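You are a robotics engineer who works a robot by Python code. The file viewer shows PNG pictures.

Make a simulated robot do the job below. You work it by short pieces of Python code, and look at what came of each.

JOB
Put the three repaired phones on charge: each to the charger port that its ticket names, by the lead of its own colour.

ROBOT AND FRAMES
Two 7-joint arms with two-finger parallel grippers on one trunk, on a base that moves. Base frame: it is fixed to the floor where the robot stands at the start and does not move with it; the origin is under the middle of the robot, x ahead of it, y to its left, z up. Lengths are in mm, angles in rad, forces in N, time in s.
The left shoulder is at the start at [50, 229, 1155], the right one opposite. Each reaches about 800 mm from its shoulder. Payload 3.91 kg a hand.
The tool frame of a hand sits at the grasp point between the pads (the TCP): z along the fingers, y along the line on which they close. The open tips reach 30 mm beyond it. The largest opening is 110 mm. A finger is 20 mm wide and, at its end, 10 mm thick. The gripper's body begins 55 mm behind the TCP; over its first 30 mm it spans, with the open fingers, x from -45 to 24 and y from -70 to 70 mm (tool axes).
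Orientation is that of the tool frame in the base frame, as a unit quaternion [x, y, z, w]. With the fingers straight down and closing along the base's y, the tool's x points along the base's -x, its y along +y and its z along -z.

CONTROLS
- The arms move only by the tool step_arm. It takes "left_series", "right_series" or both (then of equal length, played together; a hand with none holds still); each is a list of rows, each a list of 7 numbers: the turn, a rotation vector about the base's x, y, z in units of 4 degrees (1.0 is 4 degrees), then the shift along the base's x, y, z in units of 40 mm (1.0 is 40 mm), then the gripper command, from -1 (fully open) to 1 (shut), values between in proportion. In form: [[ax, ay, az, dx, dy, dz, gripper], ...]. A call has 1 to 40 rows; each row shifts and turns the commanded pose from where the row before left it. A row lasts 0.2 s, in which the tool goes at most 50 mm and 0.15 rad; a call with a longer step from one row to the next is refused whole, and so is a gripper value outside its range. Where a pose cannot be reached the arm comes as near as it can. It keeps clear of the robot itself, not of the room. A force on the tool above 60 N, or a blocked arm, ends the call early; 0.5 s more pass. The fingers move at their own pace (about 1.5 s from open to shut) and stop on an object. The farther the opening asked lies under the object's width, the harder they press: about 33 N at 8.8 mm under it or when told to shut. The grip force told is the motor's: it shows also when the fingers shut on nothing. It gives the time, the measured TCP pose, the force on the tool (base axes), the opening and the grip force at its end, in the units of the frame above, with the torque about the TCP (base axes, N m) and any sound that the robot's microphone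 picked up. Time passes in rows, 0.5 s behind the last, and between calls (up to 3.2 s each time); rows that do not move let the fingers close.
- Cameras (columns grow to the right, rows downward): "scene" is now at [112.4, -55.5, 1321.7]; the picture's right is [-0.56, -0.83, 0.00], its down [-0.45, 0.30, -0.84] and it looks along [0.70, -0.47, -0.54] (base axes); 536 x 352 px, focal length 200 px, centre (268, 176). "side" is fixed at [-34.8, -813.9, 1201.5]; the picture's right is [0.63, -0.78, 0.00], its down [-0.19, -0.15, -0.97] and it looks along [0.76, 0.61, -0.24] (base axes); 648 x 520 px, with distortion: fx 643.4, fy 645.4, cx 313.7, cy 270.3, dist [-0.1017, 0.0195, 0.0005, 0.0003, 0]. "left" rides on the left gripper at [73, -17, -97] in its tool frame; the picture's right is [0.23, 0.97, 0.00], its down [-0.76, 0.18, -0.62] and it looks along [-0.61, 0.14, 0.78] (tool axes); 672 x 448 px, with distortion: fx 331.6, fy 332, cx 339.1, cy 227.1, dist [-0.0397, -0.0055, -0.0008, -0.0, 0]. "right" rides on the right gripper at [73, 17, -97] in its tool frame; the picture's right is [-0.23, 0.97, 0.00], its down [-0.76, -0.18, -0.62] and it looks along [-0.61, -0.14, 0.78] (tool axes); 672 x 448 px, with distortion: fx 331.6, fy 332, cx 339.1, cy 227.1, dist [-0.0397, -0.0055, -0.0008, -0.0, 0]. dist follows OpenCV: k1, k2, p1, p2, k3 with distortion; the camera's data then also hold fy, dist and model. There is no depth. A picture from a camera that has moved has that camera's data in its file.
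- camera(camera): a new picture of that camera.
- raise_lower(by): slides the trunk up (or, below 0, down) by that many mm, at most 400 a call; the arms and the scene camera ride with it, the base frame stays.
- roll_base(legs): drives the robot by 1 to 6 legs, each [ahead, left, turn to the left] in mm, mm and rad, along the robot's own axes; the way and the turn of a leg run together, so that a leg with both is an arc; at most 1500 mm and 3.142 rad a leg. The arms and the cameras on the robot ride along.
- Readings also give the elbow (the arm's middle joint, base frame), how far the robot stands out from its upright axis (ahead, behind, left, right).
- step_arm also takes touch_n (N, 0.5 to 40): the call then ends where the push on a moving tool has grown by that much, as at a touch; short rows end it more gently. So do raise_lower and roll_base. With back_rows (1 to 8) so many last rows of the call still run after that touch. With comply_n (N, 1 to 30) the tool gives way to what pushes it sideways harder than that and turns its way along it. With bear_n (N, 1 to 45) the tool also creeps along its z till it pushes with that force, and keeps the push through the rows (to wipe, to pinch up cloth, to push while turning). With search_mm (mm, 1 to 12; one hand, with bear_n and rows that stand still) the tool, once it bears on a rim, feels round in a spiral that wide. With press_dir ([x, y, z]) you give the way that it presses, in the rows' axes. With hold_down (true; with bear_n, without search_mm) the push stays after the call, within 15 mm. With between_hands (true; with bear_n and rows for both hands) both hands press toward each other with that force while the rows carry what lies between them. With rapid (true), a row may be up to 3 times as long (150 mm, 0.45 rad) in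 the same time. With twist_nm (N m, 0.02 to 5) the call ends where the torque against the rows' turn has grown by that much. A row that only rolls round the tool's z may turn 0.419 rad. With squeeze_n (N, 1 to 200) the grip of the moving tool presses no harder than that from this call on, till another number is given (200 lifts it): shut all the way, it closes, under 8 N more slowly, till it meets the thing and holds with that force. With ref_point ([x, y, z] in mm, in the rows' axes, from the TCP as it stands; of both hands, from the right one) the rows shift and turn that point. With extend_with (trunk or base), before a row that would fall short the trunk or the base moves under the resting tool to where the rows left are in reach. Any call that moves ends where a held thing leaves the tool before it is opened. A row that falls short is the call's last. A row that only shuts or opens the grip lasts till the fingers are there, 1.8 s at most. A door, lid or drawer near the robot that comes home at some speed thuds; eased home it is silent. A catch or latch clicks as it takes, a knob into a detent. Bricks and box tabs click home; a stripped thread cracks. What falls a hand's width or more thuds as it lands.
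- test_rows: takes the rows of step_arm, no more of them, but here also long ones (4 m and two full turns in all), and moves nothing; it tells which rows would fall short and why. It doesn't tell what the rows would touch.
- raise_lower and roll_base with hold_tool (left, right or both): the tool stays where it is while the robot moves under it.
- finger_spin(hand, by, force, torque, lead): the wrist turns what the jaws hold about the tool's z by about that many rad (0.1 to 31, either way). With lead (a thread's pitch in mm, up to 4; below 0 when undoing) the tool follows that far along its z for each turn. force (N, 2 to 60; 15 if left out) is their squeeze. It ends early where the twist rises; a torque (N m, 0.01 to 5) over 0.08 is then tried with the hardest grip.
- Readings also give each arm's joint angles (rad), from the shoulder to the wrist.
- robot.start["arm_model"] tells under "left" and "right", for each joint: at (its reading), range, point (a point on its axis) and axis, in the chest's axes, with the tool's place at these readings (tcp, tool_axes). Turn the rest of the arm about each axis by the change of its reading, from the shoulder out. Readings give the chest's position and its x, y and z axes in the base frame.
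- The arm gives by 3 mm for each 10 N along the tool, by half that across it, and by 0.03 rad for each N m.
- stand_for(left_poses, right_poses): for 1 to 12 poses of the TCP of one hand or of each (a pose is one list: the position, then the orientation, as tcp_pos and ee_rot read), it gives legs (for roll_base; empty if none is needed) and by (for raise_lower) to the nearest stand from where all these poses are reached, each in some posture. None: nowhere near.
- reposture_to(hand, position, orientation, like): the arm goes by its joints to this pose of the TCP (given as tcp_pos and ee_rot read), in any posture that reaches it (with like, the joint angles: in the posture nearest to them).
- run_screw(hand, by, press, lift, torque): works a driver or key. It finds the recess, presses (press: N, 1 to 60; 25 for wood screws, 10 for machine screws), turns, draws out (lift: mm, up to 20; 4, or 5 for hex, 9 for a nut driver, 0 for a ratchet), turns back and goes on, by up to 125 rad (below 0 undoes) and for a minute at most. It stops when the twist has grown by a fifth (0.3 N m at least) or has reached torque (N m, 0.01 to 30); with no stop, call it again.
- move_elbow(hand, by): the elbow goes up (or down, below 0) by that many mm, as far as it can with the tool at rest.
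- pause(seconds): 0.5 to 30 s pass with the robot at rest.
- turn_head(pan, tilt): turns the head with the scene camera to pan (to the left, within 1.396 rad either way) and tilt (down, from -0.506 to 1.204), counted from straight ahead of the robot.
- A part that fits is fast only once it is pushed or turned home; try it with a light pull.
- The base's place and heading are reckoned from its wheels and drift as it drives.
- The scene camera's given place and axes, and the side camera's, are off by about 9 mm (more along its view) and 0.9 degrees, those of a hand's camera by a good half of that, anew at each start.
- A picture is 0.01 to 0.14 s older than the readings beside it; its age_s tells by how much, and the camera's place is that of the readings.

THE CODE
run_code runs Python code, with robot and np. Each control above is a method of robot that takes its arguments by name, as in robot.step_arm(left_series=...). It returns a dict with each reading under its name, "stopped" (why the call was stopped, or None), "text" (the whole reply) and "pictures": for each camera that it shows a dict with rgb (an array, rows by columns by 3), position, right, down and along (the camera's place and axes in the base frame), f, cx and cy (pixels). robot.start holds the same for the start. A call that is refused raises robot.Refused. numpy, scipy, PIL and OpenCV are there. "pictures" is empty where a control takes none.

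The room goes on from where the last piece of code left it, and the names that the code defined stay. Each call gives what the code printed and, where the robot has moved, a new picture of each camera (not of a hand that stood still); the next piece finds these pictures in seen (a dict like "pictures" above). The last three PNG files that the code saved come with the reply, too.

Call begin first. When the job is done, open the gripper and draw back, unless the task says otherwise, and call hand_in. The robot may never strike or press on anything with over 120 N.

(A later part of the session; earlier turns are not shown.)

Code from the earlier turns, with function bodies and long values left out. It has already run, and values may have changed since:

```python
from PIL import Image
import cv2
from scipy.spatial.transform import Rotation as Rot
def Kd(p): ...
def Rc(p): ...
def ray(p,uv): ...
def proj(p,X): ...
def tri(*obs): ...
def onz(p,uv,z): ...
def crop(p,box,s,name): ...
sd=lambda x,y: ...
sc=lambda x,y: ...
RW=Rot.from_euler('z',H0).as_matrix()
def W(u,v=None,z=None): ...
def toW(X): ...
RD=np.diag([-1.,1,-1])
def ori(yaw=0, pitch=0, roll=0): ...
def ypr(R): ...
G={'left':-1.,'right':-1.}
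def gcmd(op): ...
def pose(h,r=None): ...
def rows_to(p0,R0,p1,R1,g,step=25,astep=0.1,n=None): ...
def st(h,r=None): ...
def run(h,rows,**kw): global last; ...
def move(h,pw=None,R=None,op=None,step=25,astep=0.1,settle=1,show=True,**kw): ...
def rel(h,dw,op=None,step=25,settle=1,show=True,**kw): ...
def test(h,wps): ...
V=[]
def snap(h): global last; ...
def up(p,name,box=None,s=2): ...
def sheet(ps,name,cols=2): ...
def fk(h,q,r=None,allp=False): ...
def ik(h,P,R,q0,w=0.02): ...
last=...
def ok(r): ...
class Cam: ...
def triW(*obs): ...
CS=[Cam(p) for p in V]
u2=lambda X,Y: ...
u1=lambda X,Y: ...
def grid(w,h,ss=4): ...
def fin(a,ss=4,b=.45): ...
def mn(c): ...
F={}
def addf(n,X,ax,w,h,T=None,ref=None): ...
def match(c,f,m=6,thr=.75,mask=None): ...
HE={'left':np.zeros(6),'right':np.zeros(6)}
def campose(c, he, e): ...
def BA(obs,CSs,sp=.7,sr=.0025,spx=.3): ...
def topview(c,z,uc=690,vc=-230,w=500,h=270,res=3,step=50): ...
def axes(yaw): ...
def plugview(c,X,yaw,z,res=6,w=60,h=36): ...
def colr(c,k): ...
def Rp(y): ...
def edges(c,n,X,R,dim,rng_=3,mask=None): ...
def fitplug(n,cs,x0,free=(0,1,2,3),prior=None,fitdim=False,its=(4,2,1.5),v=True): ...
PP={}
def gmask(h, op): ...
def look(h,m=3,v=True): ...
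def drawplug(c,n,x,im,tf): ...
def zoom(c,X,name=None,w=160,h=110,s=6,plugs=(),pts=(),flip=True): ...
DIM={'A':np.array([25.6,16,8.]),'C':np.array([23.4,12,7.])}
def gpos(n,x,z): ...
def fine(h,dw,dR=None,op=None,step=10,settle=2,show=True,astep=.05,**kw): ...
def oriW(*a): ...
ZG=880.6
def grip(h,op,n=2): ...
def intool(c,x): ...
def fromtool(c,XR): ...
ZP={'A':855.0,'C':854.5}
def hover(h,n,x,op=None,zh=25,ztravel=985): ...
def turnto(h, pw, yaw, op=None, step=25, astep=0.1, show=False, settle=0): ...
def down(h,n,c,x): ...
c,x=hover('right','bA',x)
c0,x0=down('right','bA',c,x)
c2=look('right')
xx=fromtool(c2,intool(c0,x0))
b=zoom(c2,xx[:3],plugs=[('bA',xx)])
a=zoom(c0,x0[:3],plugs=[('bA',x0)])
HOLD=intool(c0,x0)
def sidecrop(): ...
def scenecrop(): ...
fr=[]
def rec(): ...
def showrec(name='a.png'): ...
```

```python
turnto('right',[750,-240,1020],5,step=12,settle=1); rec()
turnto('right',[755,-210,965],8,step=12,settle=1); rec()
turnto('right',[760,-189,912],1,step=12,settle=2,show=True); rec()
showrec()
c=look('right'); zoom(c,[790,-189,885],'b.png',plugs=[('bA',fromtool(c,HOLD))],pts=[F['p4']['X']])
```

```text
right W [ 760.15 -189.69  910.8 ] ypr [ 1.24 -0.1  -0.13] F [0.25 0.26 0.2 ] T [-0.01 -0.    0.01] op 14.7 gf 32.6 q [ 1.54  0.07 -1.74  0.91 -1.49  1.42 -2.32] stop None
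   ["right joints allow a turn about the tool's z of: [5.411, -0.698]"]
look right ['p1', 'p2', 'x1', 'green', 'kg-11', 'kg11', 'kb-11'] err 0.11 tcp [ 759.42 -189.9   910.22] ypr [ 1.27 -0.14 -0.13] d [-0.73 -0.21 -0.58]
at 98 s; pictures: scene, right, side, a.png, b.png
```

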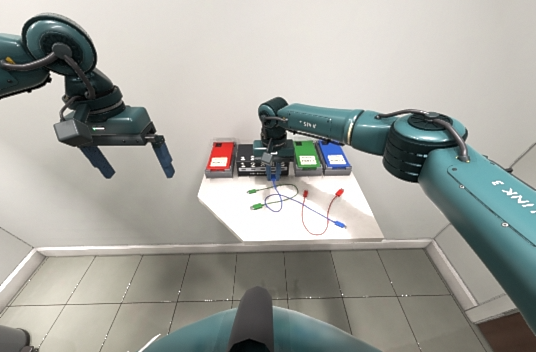

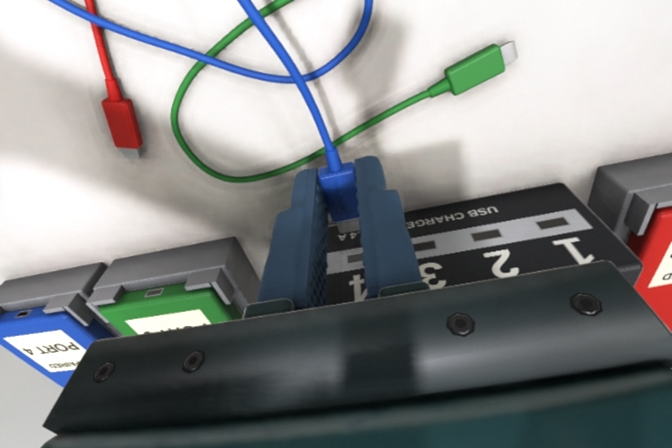

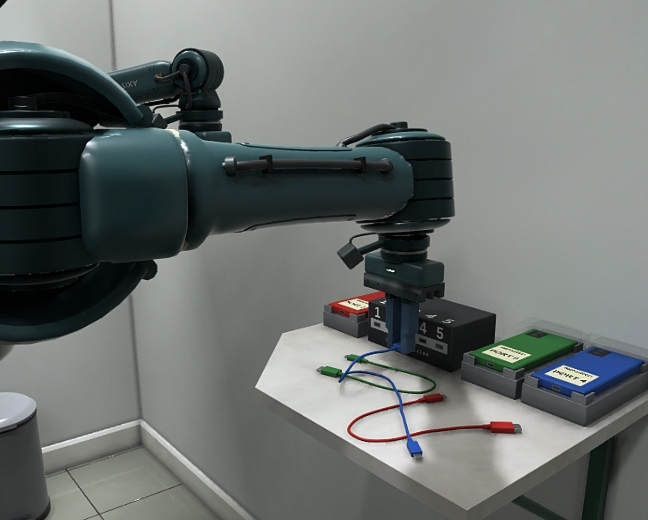

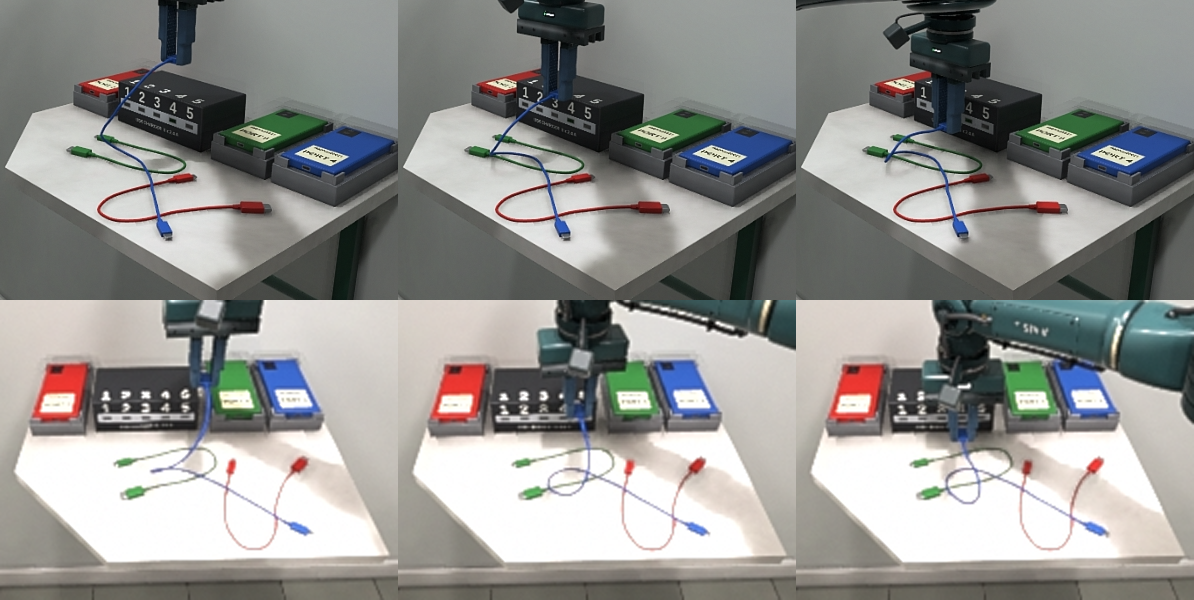

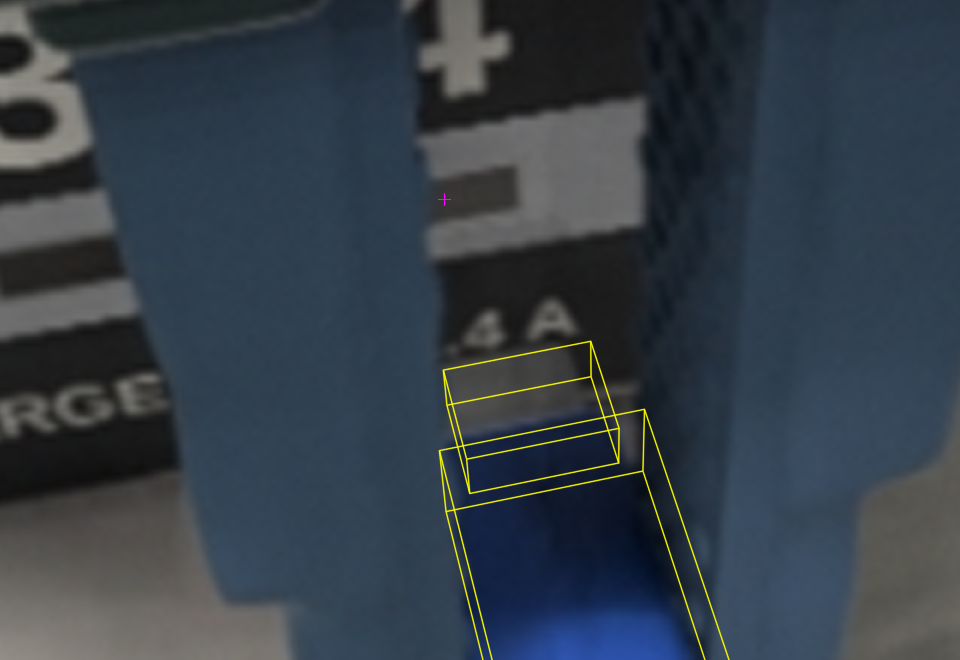

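```python
def XRt(x,y,z,pitch=0,yaw=0,roll=0): return np.array([x,y,z],float),RD@Rp([yaw,pitch,roll])
def toolview(c,z,res=14,w=44,h=60,xc=-4,grid_=True):
    im=c.ortho(c.t+c.Rt@[xc,0,z],c.Rt@[0,-1,0],c.Rt@[1,0,0],w,h,res).copy()
    im=np.clip(255*(im/255.)**.7,0,255).astype(np.uint8)
    if grid_:
        for y in range(-20,21,5):
            px=int(round((w/2-y)*res)); cv2.line(im,(px,0),(px,12),(255,255,0),1); cv2.putText(im,str(y),(px-8,26),0,.4,(255,255,0),1)
            for x in range(-30,26,5):
                py=int(round((h/2+x-xc)*res)); cv2.circle(im,(px,py),1,(255,255,0),-1)
        for x in range(-30,26,5): cv2.putText(im,str(x),(2,int((h/2+x-xc)*res)+4),0,.4,(255,255,0),1)
    return im
Image.fromarray(np.hstack([toolview(c0,21.5),toolview(c2,21.5),toolview(c,21.5)])).save('a.png')
```

```text
at 98 s; pictures: a.png
```

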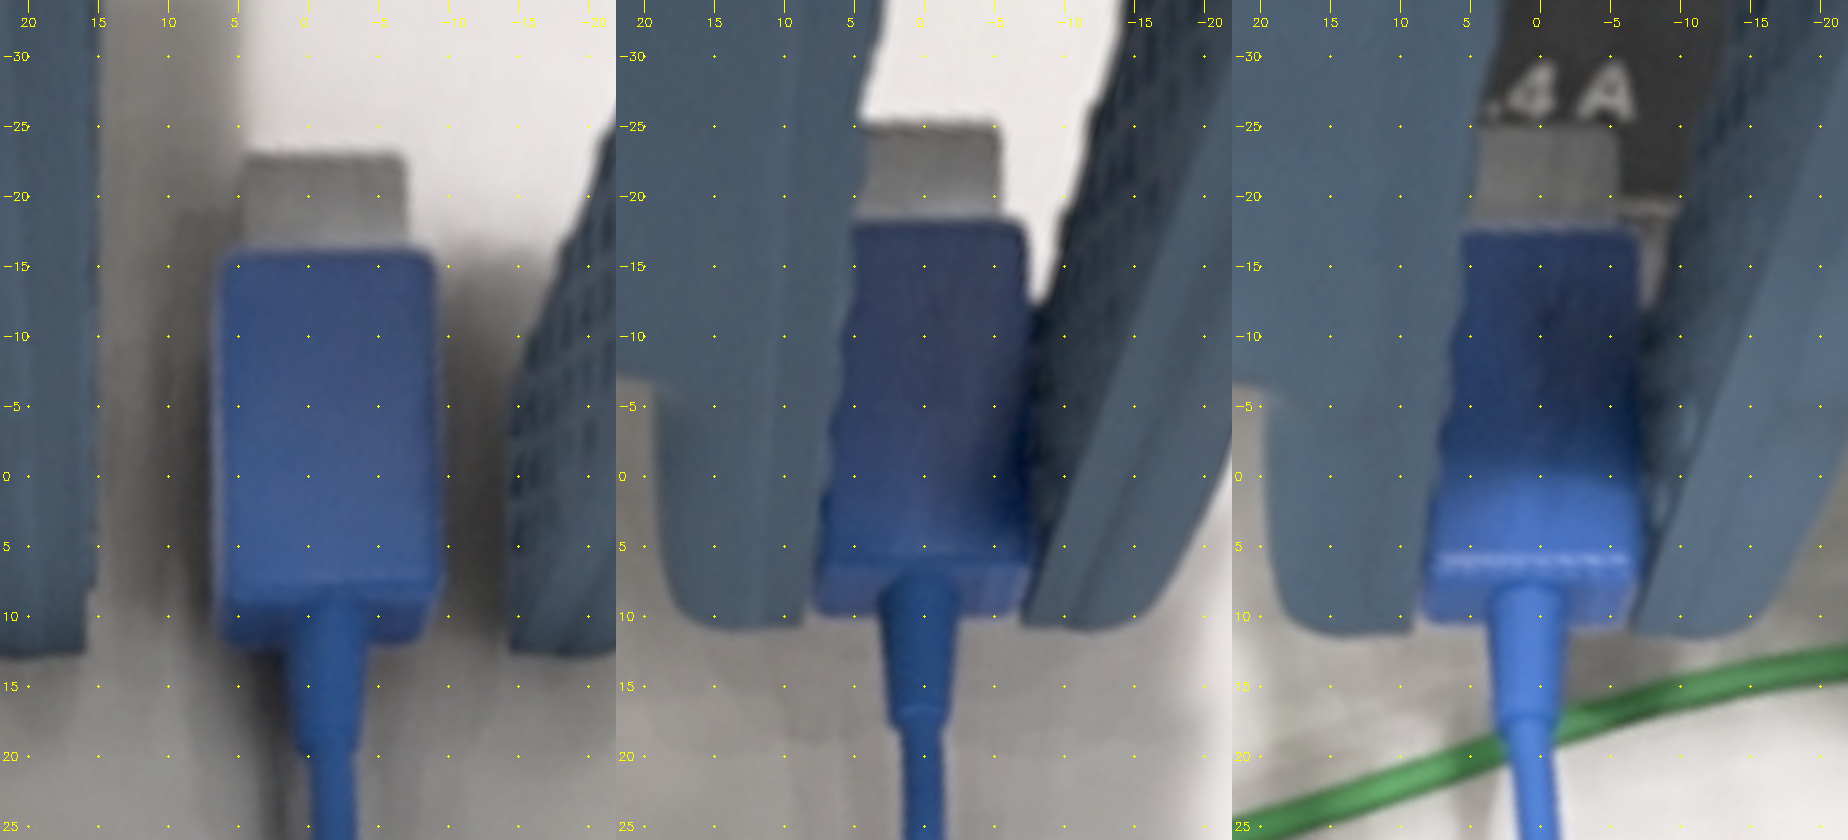

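```python
MOUNT={}
for h in ['left','right']:
    ps=[p for p in V if p['name']==h]
    T=np.array([p['R'].T@(p['position']-p['tcp']) for p in ps]); Rm=Rot.from_matrix([p['R'].T@Rc(p) for p in ps])
    print(h,np.median(T,0),T.std(0),Rm.mean().as_matrix().T.ravel())
    MOUNT[h]=(np.array([73.,17. if h=='right' else -17.,-97.]) if 0 else np.median(T,0),Rm.mean().as_matrix())
def snap(h):
    r=robot.camera(camera=h); p=r['pictures'][h]
    if h in('left','right'):
        p['R']=Rc(p)@MOUNT[h][1].T; p['tcp']=np.array(p['position'])-p['R']@MOUNT[h][0]
    p['name']=h; V.append(p); return p
def retool(c):
    h=c.name;p=c.p; p['R']=Rc(p)@MOUNT[h][1].T; p['tcp']=np.array(p['position'])-p['R']@MOUNT[h][0]
    c.R,c.C=campose(c,HE[h],c.e); c.t=toW(p['tcp'])+c.e[3:]; c.Rt=Rot.from_rotvec(c.e[:3]).as_matrix()@RW.T@p['R']
for k in CS: retool(k)
print(c0.t,c2.t,c.t)
Image.fromarray(np.hstack([toolview(c0,22),toolview(c2,22),toolview(c,22)])).save('a.png')
```

```text
left [ 72.29 -16.67 -97.36] [0.77 0.57 0.83] [ 0.23  0.97 -0.   -0.76  0.18 -0.62 -0.61  0.14  0.78]
right [ 72.98  17.36 -96.92] [0.81 0.79 0.79] [-0.23  0.97  0.   -0.76 -0.18 -0.62 -0.61 -0.14  0.78]
[ 662.69 -395.93  880.89] [ 662.85 -395.93  910.43] [ 760.07 -190.39  911.22]
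at 98 s; pictures: a.png
```

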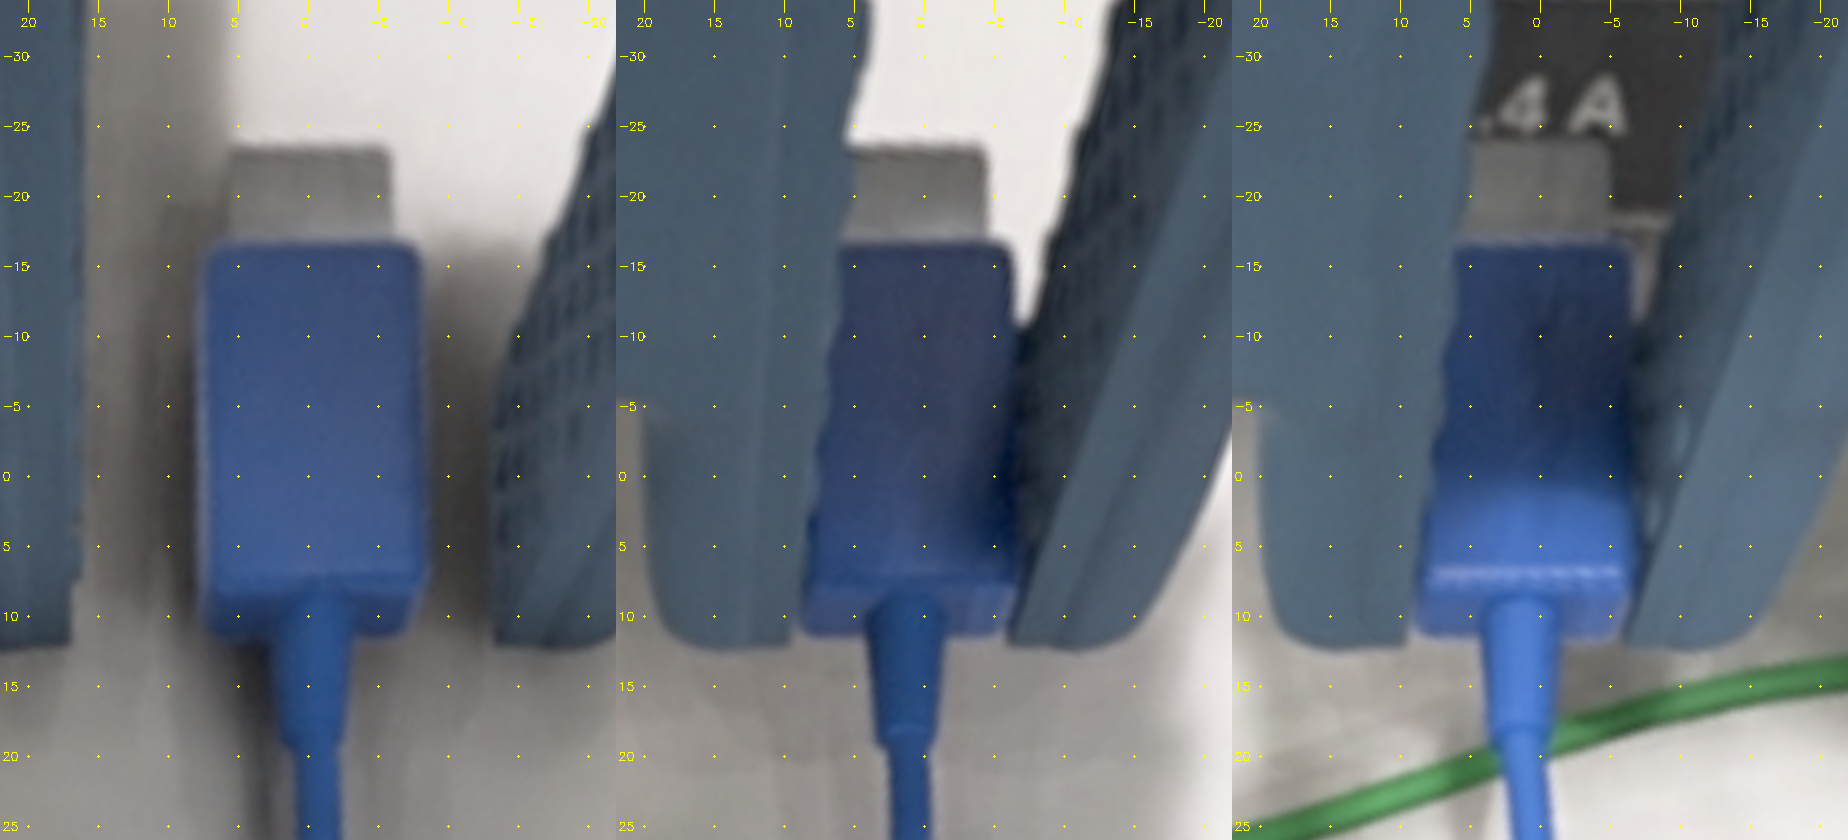

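```python
YAW=0.92
FW,LF=axes(YAW); UP=np.array([0,0,1.]); PA=np.stack([FW,LF,UP])
def tiperr(c,tipT,port): return PA@(c.t+c.Rt@tipT-F[port]['X'])
def align(h,tipT,port,gap,n=4,tol=.25,pitch=0,off=(0,0),yaw=0):
    for i in range(n+1):
        c=look(h,v=False); e=tiperr(c,tipT,port); a=ypr(RW@c.Rt)
        print('tip',e,'ypr',a,len(c.ob),'F',toW(last[h+'_contact_force']))
        d=np.array([-gap,off[0],off[1]])-e
        if (abs(d[1:]).max()<tol and abs(d[0])<1.2 and abs(a-[YAW+yaw,pitch,0]).max()<.6) or i==n: break
        Rn=oriW(YAW+yaw,pitch); dR=Rn@c.Rt.T
        if abs(a-[YAW+yaw,pitch,0]).max()<.35: dR=np.eye(3)
        fine(h,PA.T@d-(dR@c.Rt@tipT-c.Rt@tipT),dR,step=5,show=False)
    return c
def portview(c,port,w=36,h=26,res=20,du=0,hw=(6.8,3)):
    im=c.ortho(F[port]['X']+FW*du,-LF,-UP,w,h,res).copy(); im=np.clip(255*(im/255.)**.7,0,255).astype(np.uint8)
    for y in range(-16,17,2):
        for z in range(-12,13,2): cv2.circle(im,(int((w/2-y)*res),int((h/2-z)*res)),2 if y==0 or z==0 else 1,(255,255,0),-1)
    return im
tipT=np.array([-25.6,1.0,25.8])
c=align('right',tipT,'p4',3)
Image.fromarray(np.hstack([portview(c,'p4'),portview(c,'p4',du=-3)])).save('a.png')
```

```text
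tip [-19.72   0.11   0.52] ypr [ 1.08 -0.18 -0.01] 7 F [0.25 0.26 0.2 ]
tip [-3.68  0.02  0.52] ypr [ 1.18 -0.11  0.04] 9 F [-1.09  0.26  0.3 ]
tip [-2.45 -0.24 -0.45] ypr [ 1.12 -0.17  0.  ] 9 F [-0.32 -0.38  0.3 ]
tip [-2.39 -0.31  0.53] ypr [ 1.14 -0.07  0.01] 9 F [ 0.7   0.98 -0.9 ]
tip [-3.47 -0.29 -0.45] ypr [ 1.16 -0.14  0.02] 9 F [-0.31  0.03 -0.3 ]
at 102 s; pictures: scene, right, side, a.png
```

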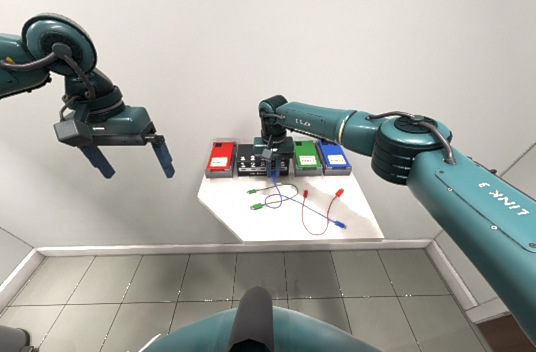

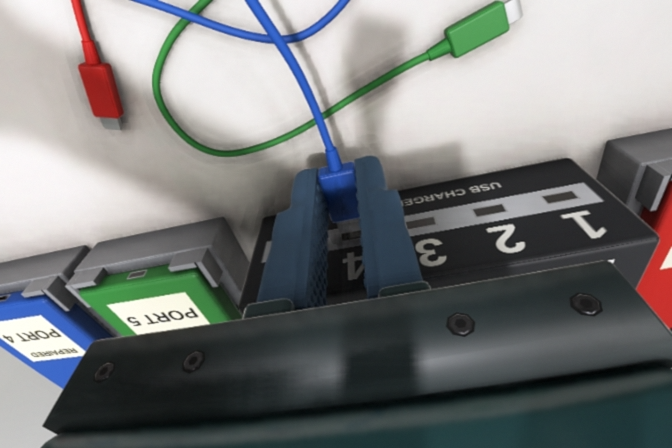

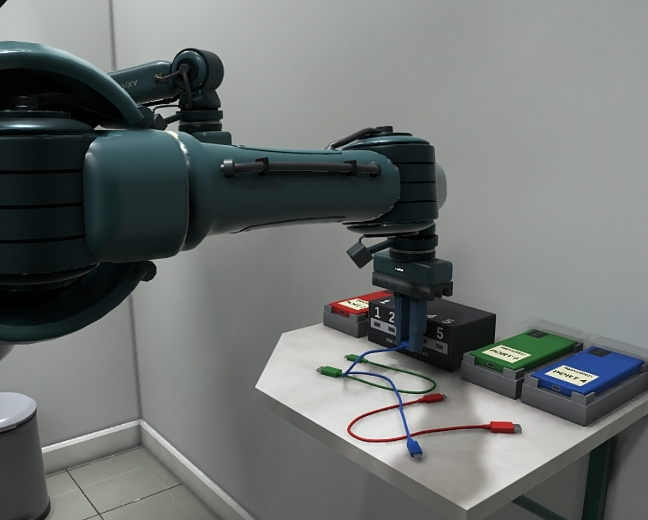

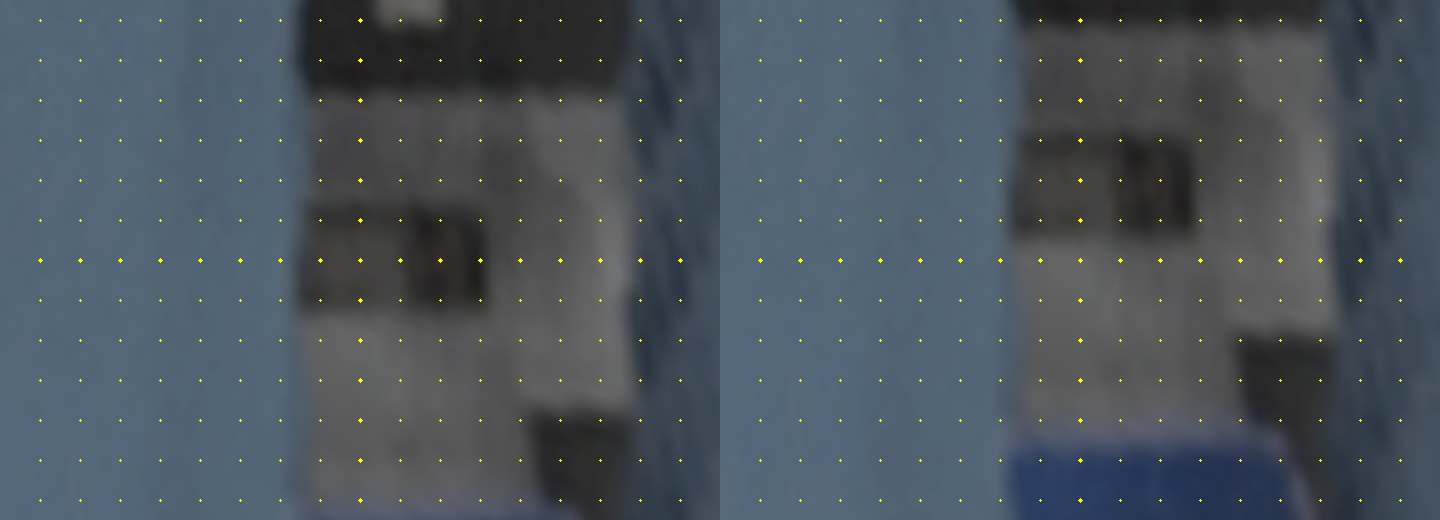

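```python
def push(h,d,tn,step=.6,lat=(0,0)):
    r=fine(h,FW*d+LF*lat[0]+UP*lat[1],step=step,settle=0,touch_n=tn,show=False); return rep(h)
def rep(h):
    r=last; c=look(h,v=False); print('tip',tiperr(c,tipT,PORT),'ypr',ypr(RW@c.Rt),len(c.ob),'F',PA@toW(r[h+'_contact_force']),'T',PA@toW(r[h+'_wrist_torque']),'op',r[h+'_opening'],'| stop:',(r['stopped'] or '')[:70],[l for l in r['text'].split('\n') if 'sound' in l.lower() or 'click' in l.lower() or 'heard' in l.lower() or 'reach' in l.lower()])
    return c
PORT='p4'
c=push('right',2,4,lat=(.15,.2))
c=push('right',6,4)
print(last['text'])
Image.fromarray(np.hstack([portview(c,'p4'),toolview(c,22)[:520]])).save('a.png')
```

```text
tip [-1.27  0.45 -0.5 ] ypr [ 1.13 -0.16  0.  ] 9 F [-0.01 -0.41  0.3 ] T [-0.01  0.02  0.03] op 14.7 | stop:  []
tip [-0.45  0.39 -0.12] ypr [ 1.15 -0.14  0.03] 9 F [ 0.44 -0.62 -0.5 ] T [-0.04 -0.01 -0.02] op 14.7 | stop: stopped in row 4 (right hand): the force on the tool changed by as muc []
time_s: 103.9
left_tcp_pos: [601.0, -58.8, 1078.5]
left_ee_rot: [0.114, 0.993, 0.0, -0.001]
left_contact_force: [0.8, -1.2, -0.3]
left_wrist_torque: [0.02, 0.0, 0.0]
left_opening: 109.8
left_grasp_force: 0.1
left_joint angles: [1.892, 0.993, -1.604, 1.934, -1.319, 1.728, -2.189]
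left_elbow: [472.9, 211.2, 1221.2]
right_tcp_pos: [714.9, -361.0, 910.1]
right_ee_rot: [0.103, 0.995, -0.001, -0.001]
right_contact_force: [0.3, -0.7, -0.5]
right_wrist_torque: [-0.04, 0.0, -0.02]
right_opening: 14.7
right_grasp_force: 33.3
right_joint angles: [1.522, -0.007, -1.731, 0.735, -1.484, 1.429, -2.421]
right_elbow: [445.9, -487.2, 1140.5]
right joints allow a turn about the tool's z of: [5.411, -0.524]
trunk travel left (down, up): [-380.0, 123.0]
robot x, y, heading: [144.9, -206.4, -0.228]
stands out: [640.0, 295.0, 540.0, 295.0]
chest position: [144.7, -205.7, 1159.9]
chest axes: [[0.9747, -0.2235, 0.0], [0.2235, 0.9747, 0.0], [0.0, 0.0, 1.0]]
head pan, tilt: [0.0, 0.752]
stopped in row 4 (right hand): the force on the tool changed by as much as was asked; the commanded pose now lies on the row's line, as far along as the tool got
at 104 s; pictures: scene, right, side, a.png
```

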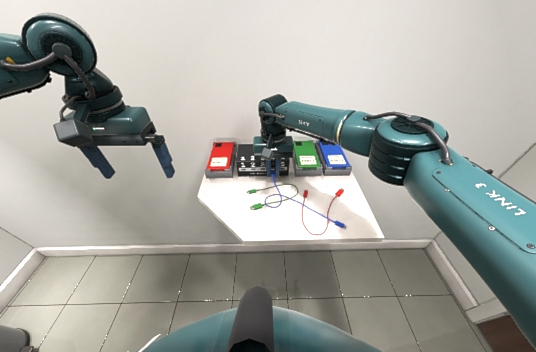

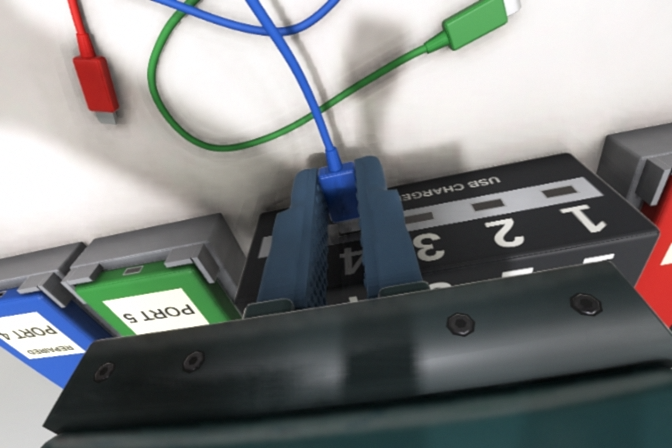

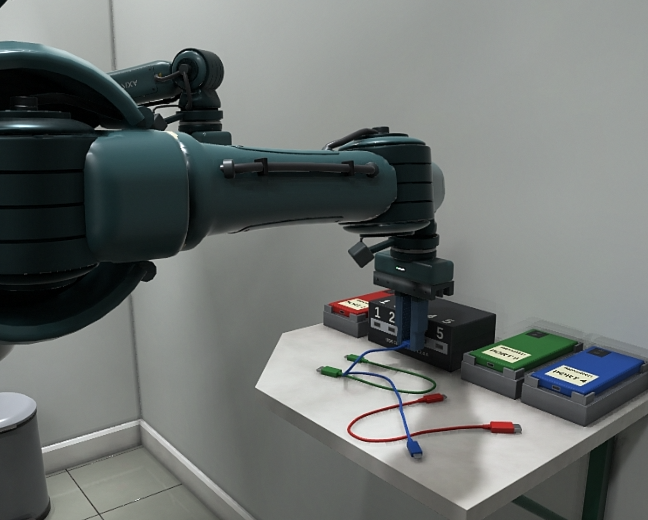

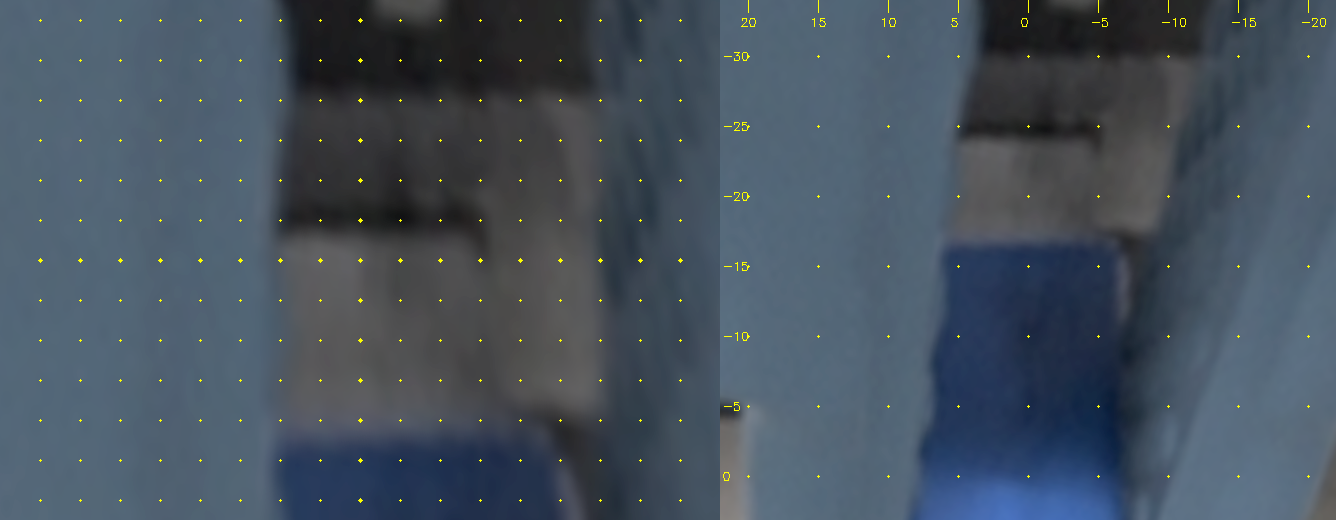

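```python
def nudge(h,d=0,v=0,z=0,n=4):
    fine(h,FW*d+LF*v+UP*z,step=.5,settle=n,show=False); return rep(h)
c=nudge('right',0.8); a=portview(c,'p4')
c=nudge('right',0.7); b=portview(c,'p4')
Image.fromarray(np.hstack([a,b])).save('a.png'); print(last['text'][-400:])
```

```text
tip [ 0.39  0.21 -0.11] ypr [ 1.13 -0.23 -0.02] 9 F [-0.73 -0.87  0.5 ] T [ 0.02  0.06 -0.01] op 14.7 | stop:  []
tip [ 0.39  0.21 -0.12] ypr [ 1.12 -0.23 -0.01] 9 F [-0.08 -0.12  0.2 ] T [0.01 0.02 0.  ] op 14.7 | stop:  []
.431, -2.426]
right_elbow: [447.8, -486.7, 1140.8]
right joints allow a turn about the tool's z of: [5.411, -0.524]
trunk travel left (down, up): [-380.0, 123.0]
robot x, y, heading: [144.9, -206.4, -0.228]
stands out: [642.0, 295.0, 540.0, 295.0]
chest position: [144.7, -205.8, 1159.9]
chest axes: [[0.9747, -0.2235, 0.0001], [0.2235, 0.9747, 0.0], [-0.0001, 0.0, 1.0]]
head pan, tilt: [0.0, 0.752]
at 107 s; pictures: scene, side, a.png
```

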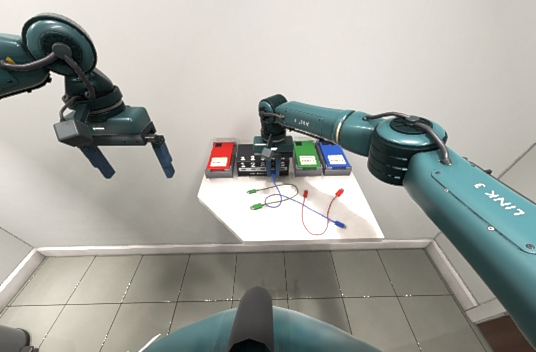

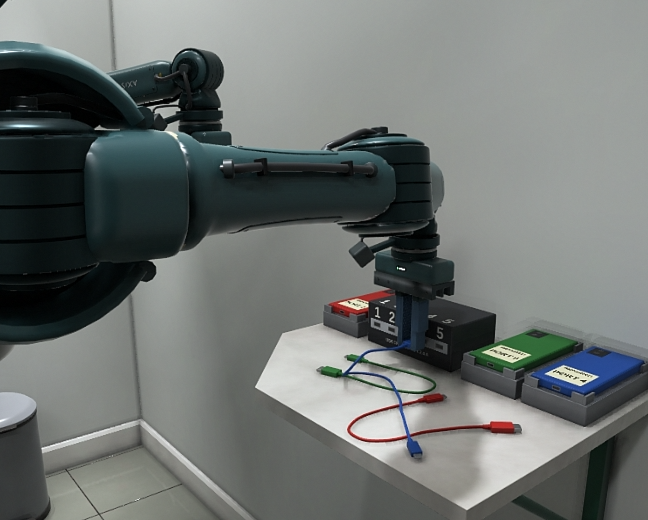

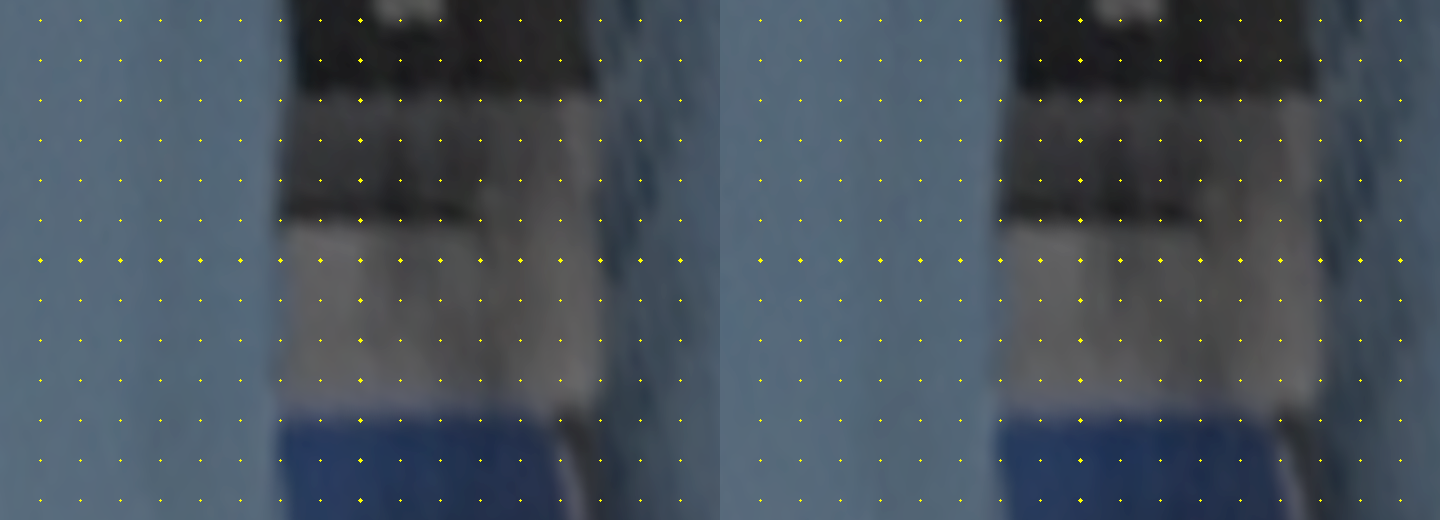

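```python
ims=[]
for i in range(3):
    c=nudge('right',1.0); ims.append(portview(c,'p4',res=16))
    if np.linalg.norm(last['right_contact_force'])>7: break
Image.fromarray(np.hstack(ims)).save('a.png')
```

```text
tip [ 1.24  0.32 -0.14] ypr [ 1.12 -0.26 -0.01] 9 F [-2.35 -0.5  -1.  ] T [0.01 0.03 0.03] op 14.7 | stop:  []
tip [ 1.8   0.27 -0.14] ypr [ 1.1  -0.31 -0.  ] 9 F [-2.19  0.65  0.2 ] T [0.01 0.05 0.03] op 14.7 | stop:  []
tip [ 2.78  0.17 -0.11] ypr [ 1.1  -0.37  0.04] 8 F [-4.89  0.38  0.5 ] T [ 0.01  0.14 -0.02] op 14.7 | stop:  []
at 110 s; pictures: scene, side, a.png
```

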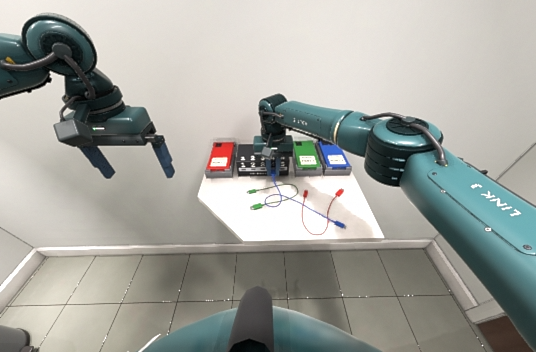

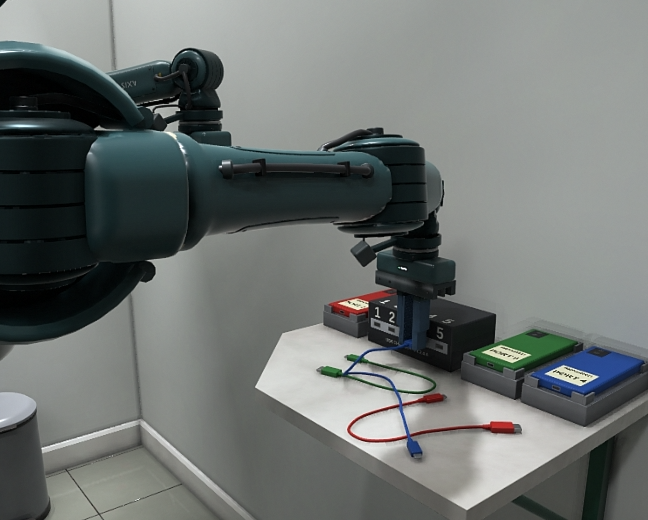

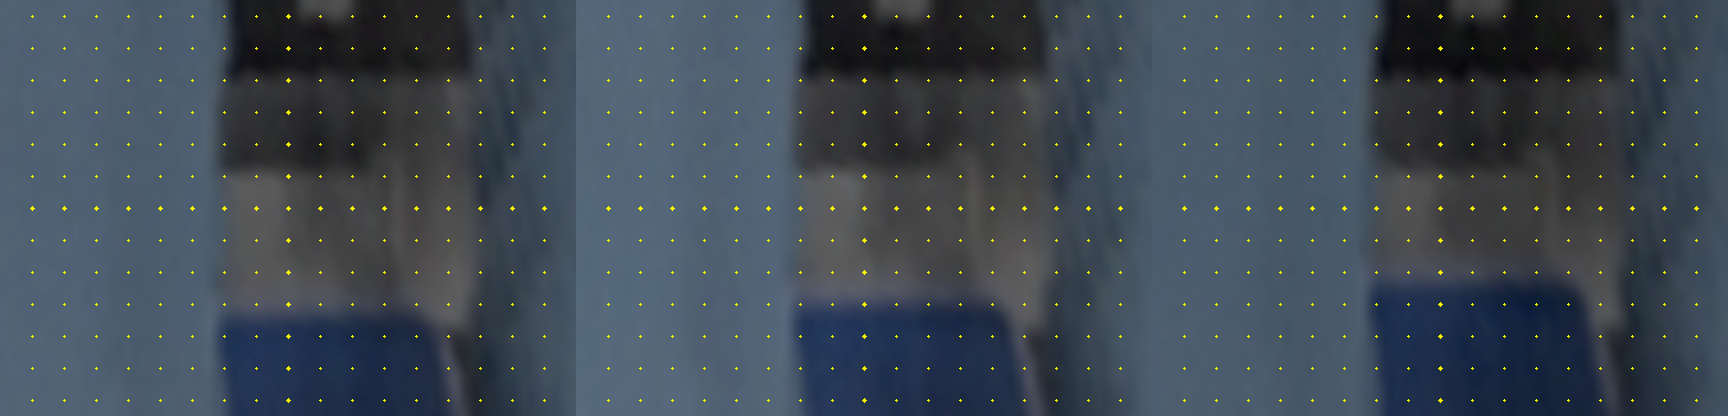

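```python
ims=[]
for i in range(9):
    c=nudge('right',1.2,n=3); ims.append(portview(c,'p4',res=12))
    if np.linalg.norm(last['right_contact_force'])>15: break
Image.fromarray(np.hstack(ims[-4:])).save('a.png'); print(last['text'][-300:])
```

```text
tip [ 3.04  0.13 -0.06] ypr [ 1.15 -0.42  0.03] 9 F [-5.65  0.11 -0.2 ] T [ 0.04  0.12 -0.02] op 14.7 | stop:  []
tip [ 3.75  0.17 -0.14] ypr [ 1.15 -0.64  0.  ] 8 F [-6.03 -0.99 -0.5 ] T [0.   0.17 0.  ] op 14.7 | stop:  []
tip [ 4.49  0.18 -0.1 ] ypr [ 1.15 -0.79 -0.06] 9 F [-9.74 -1.79  0.3 ] T [-0.01  0.21 -0.05] op 14.7 | stop:  []
tip [ 4.73  0.21 -0.11] ypr [ 1.13 -0.85 -0.06] 9 F [-10.03  -1.85   1.2 ] T [ 0.02  0.27 -0.05] op 14.7 | stop:  []
tip [ 6.85  0.34 -0.22] ypr [ 1.17 -0.71 -0.05] 8 F [-8.02 -0.29  0.2 ] T [-0.02  0.23  0.02] op 14.7 | stop:  []
tip [ 8.    0.36 -0.28] ypr [ 1.26 -0.67  0.07] 8 F [-7.65  1.32  0.3 ] T [0.03 0.19 0.06] op 14.7 | stop:  ['heard: snap']
tip [ 8.81  0.28 -0.31] ypr [ 1.21 -0.87  0.04] 8 F [-10.94  -0.51   0.4 ] T [0.02 0.26 0.01] op 14.7 | stop:  []
tip [ 8.86  0.28 -0.32] ypr [ 1.21 -0.98  0.02] 8 F [-12.8    0.52   0.9 ] T [-0.02  0.27 -0.02] op 14.7 | stop:  []
tip [ 8.91  0.3  -0.35] ypr [ 1.25 -1.14 -0.02] 8 F [-14.75   0.1    0.2 ] T [-0.04  0.35 -0.02] op 14.7 | stop:  []
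, -0.349]
trunk travel left (down, up): [-380.0, 123.0]
robot x, y, heading: [144.8, -206.4, -0.228]
stands out: [654.0, 295.0, 540.0, 295.0]
chest position: [143.7, -207.2, 1159.5]
chest axes: [[0.9747, -0.2235, 0.0015], [0.2235, 0.9747, 0.0001], [-0.0015, 0.0003, 1.0]]
head pan, tilt: [0.0, 0.752]
at 122 s; pictures: scene, right, side, a.png
```

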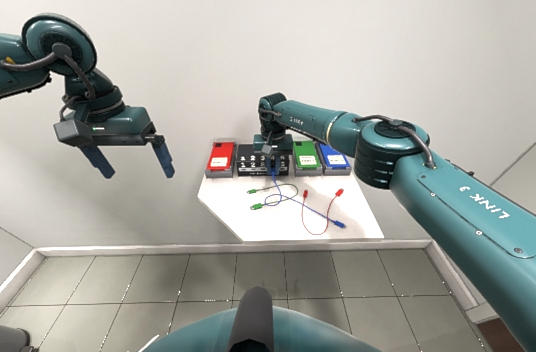

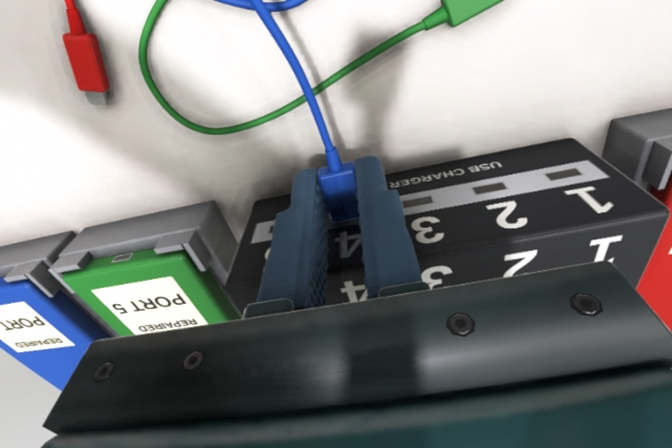

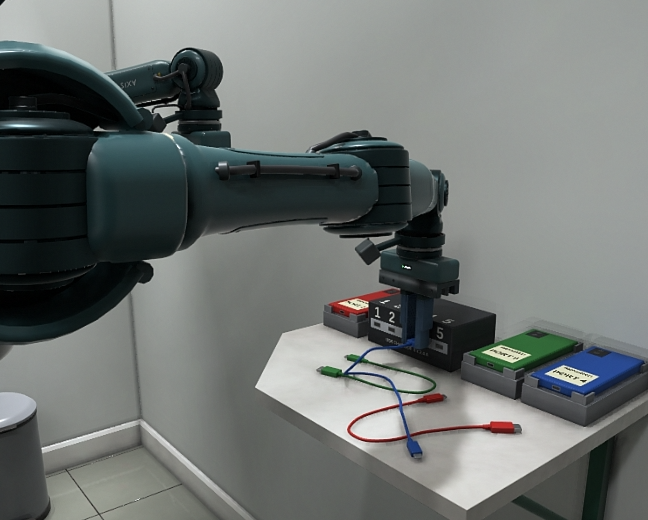

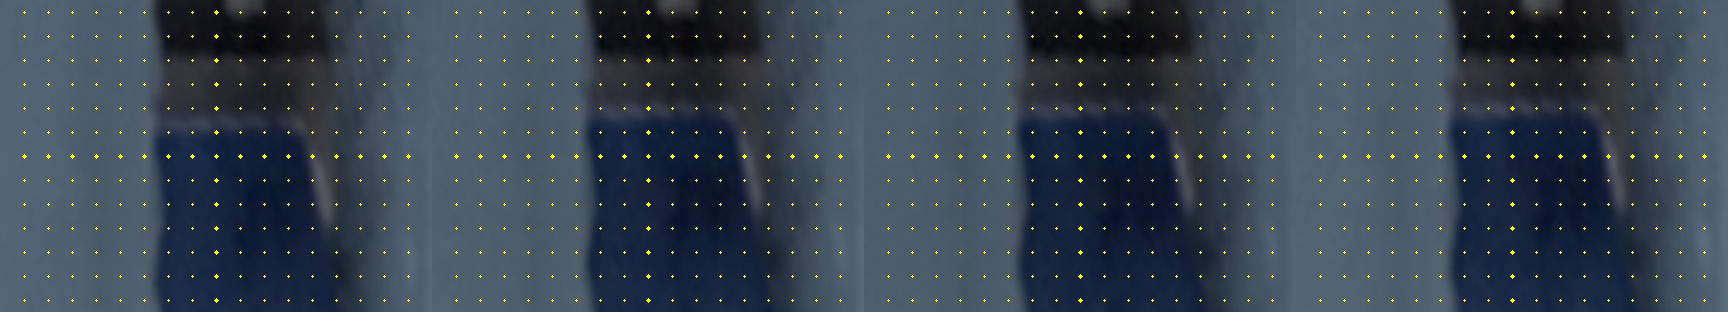

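```python
def fwd(h): return float(FW@toW(last[h+'_contact_force']))
def relax(h,target=0,k=2.6,n=8):
    for i in range(n):
        f=fwd(h)
        if abs(f-target)<.9: break
        c=nudge(h,float(np.clip((f-target)/k,-3,3)),n=3)
relax('right',2.0)
```

```text
tip [ 8.94  0.29 -0.33] ypr [ 1.11 -0.73 -0.07] 8 F [-8.61  0.09 -0.5 ] T [-0.02  0.2   0.  ] op 14.7 | stop:  []
tip [ 8.91  0.25 -0.23] ypr [ 1.18 -0.11  0.16] 8 F [-1.2   2.71 -0.5 ] T [ 0.06  0.01 -0.03] op 14.7 | stop:  []
tip [ 8.89  0.25 -0.22] ypr [1.23 0.02 0.19] 9 F [ 1.87  3.68 -1.4 ] T [ 0.12 -0.02  0.06] op 14.7 | stop:  []
at 127 s; pictures: scene, side
```

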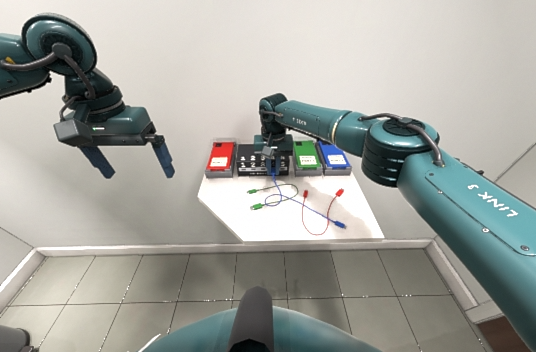

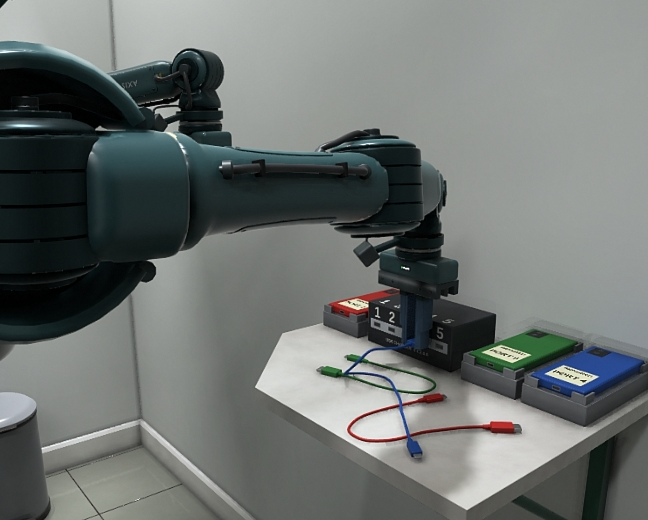

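```python
r=grip('right',26,2)
r=fine('right',[-4,0,0],show=False,settle=0)
r=fine('right',[-6,0,35],step=10,show=False)
c=look('right'); zoom(c,F['p4']['X'],'b.png')
r=move('right',[660,-300,1060],ori(0,-12),op=110,settle=2)
c=look('right'); Image.fromarray(topview(c,853,uc=690,vc=-220,w=520,h=300)).save('a.png')
```

```text
right W [ 788.29 -189.73  910.2 ] ypr [1.24 0.09 0.24] F [ 0.18 -0.78 -0.4 ] T [ 0.01 -0.01 -0.01] op 25.9 gf 0.1 q [ 1.51 -0.04 -1.73  0.64 -1.48  1.43 -2.48] stop None
   ["right joints allow a turn about the tool's z of: [5.411, -0.524]"]
look right ['p1', 'd1', 't1', 'p2', 'd2', 't2', 'x1', 'kr1-1', 'kr11', 'kg-11', 'kg1-1', 'kg11', 'kb-1-1', 'kb-11', 'kb1-1', 'kb11'] err 0.11 tcp [ 777.73 -190.72  945.65] ypr [ 1.2  -0.38 -0.25] d [-0.33 -0.66  0.72]
right W [ 659.89 -298.68 1059.6 ] ypr [  0.15 -11.56   0.08] F [ 0.5 -0.4  0.8] T [ 0.   -0.01  0.01] op 110.0 gf 0.1 q [ 1.77  0.52 -1.59  1.48 -1.23  1.78 -2.15] stop None
   ["right joints allow a turn about the tool's z of: [5.585, -0.873]"]
look right ['d4', 'p5', 'd5', 'kg-11', 'kg11', 'kb-11', 'kb11'] err 0.11 tcp [ 659.88 -298.54 1060.04] ypr [ -0.01 -11.52   0.1 ] d [-0.6   0.08  0.74]
at 133 s; pictures: scene, right, side, b.png, a.png
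```

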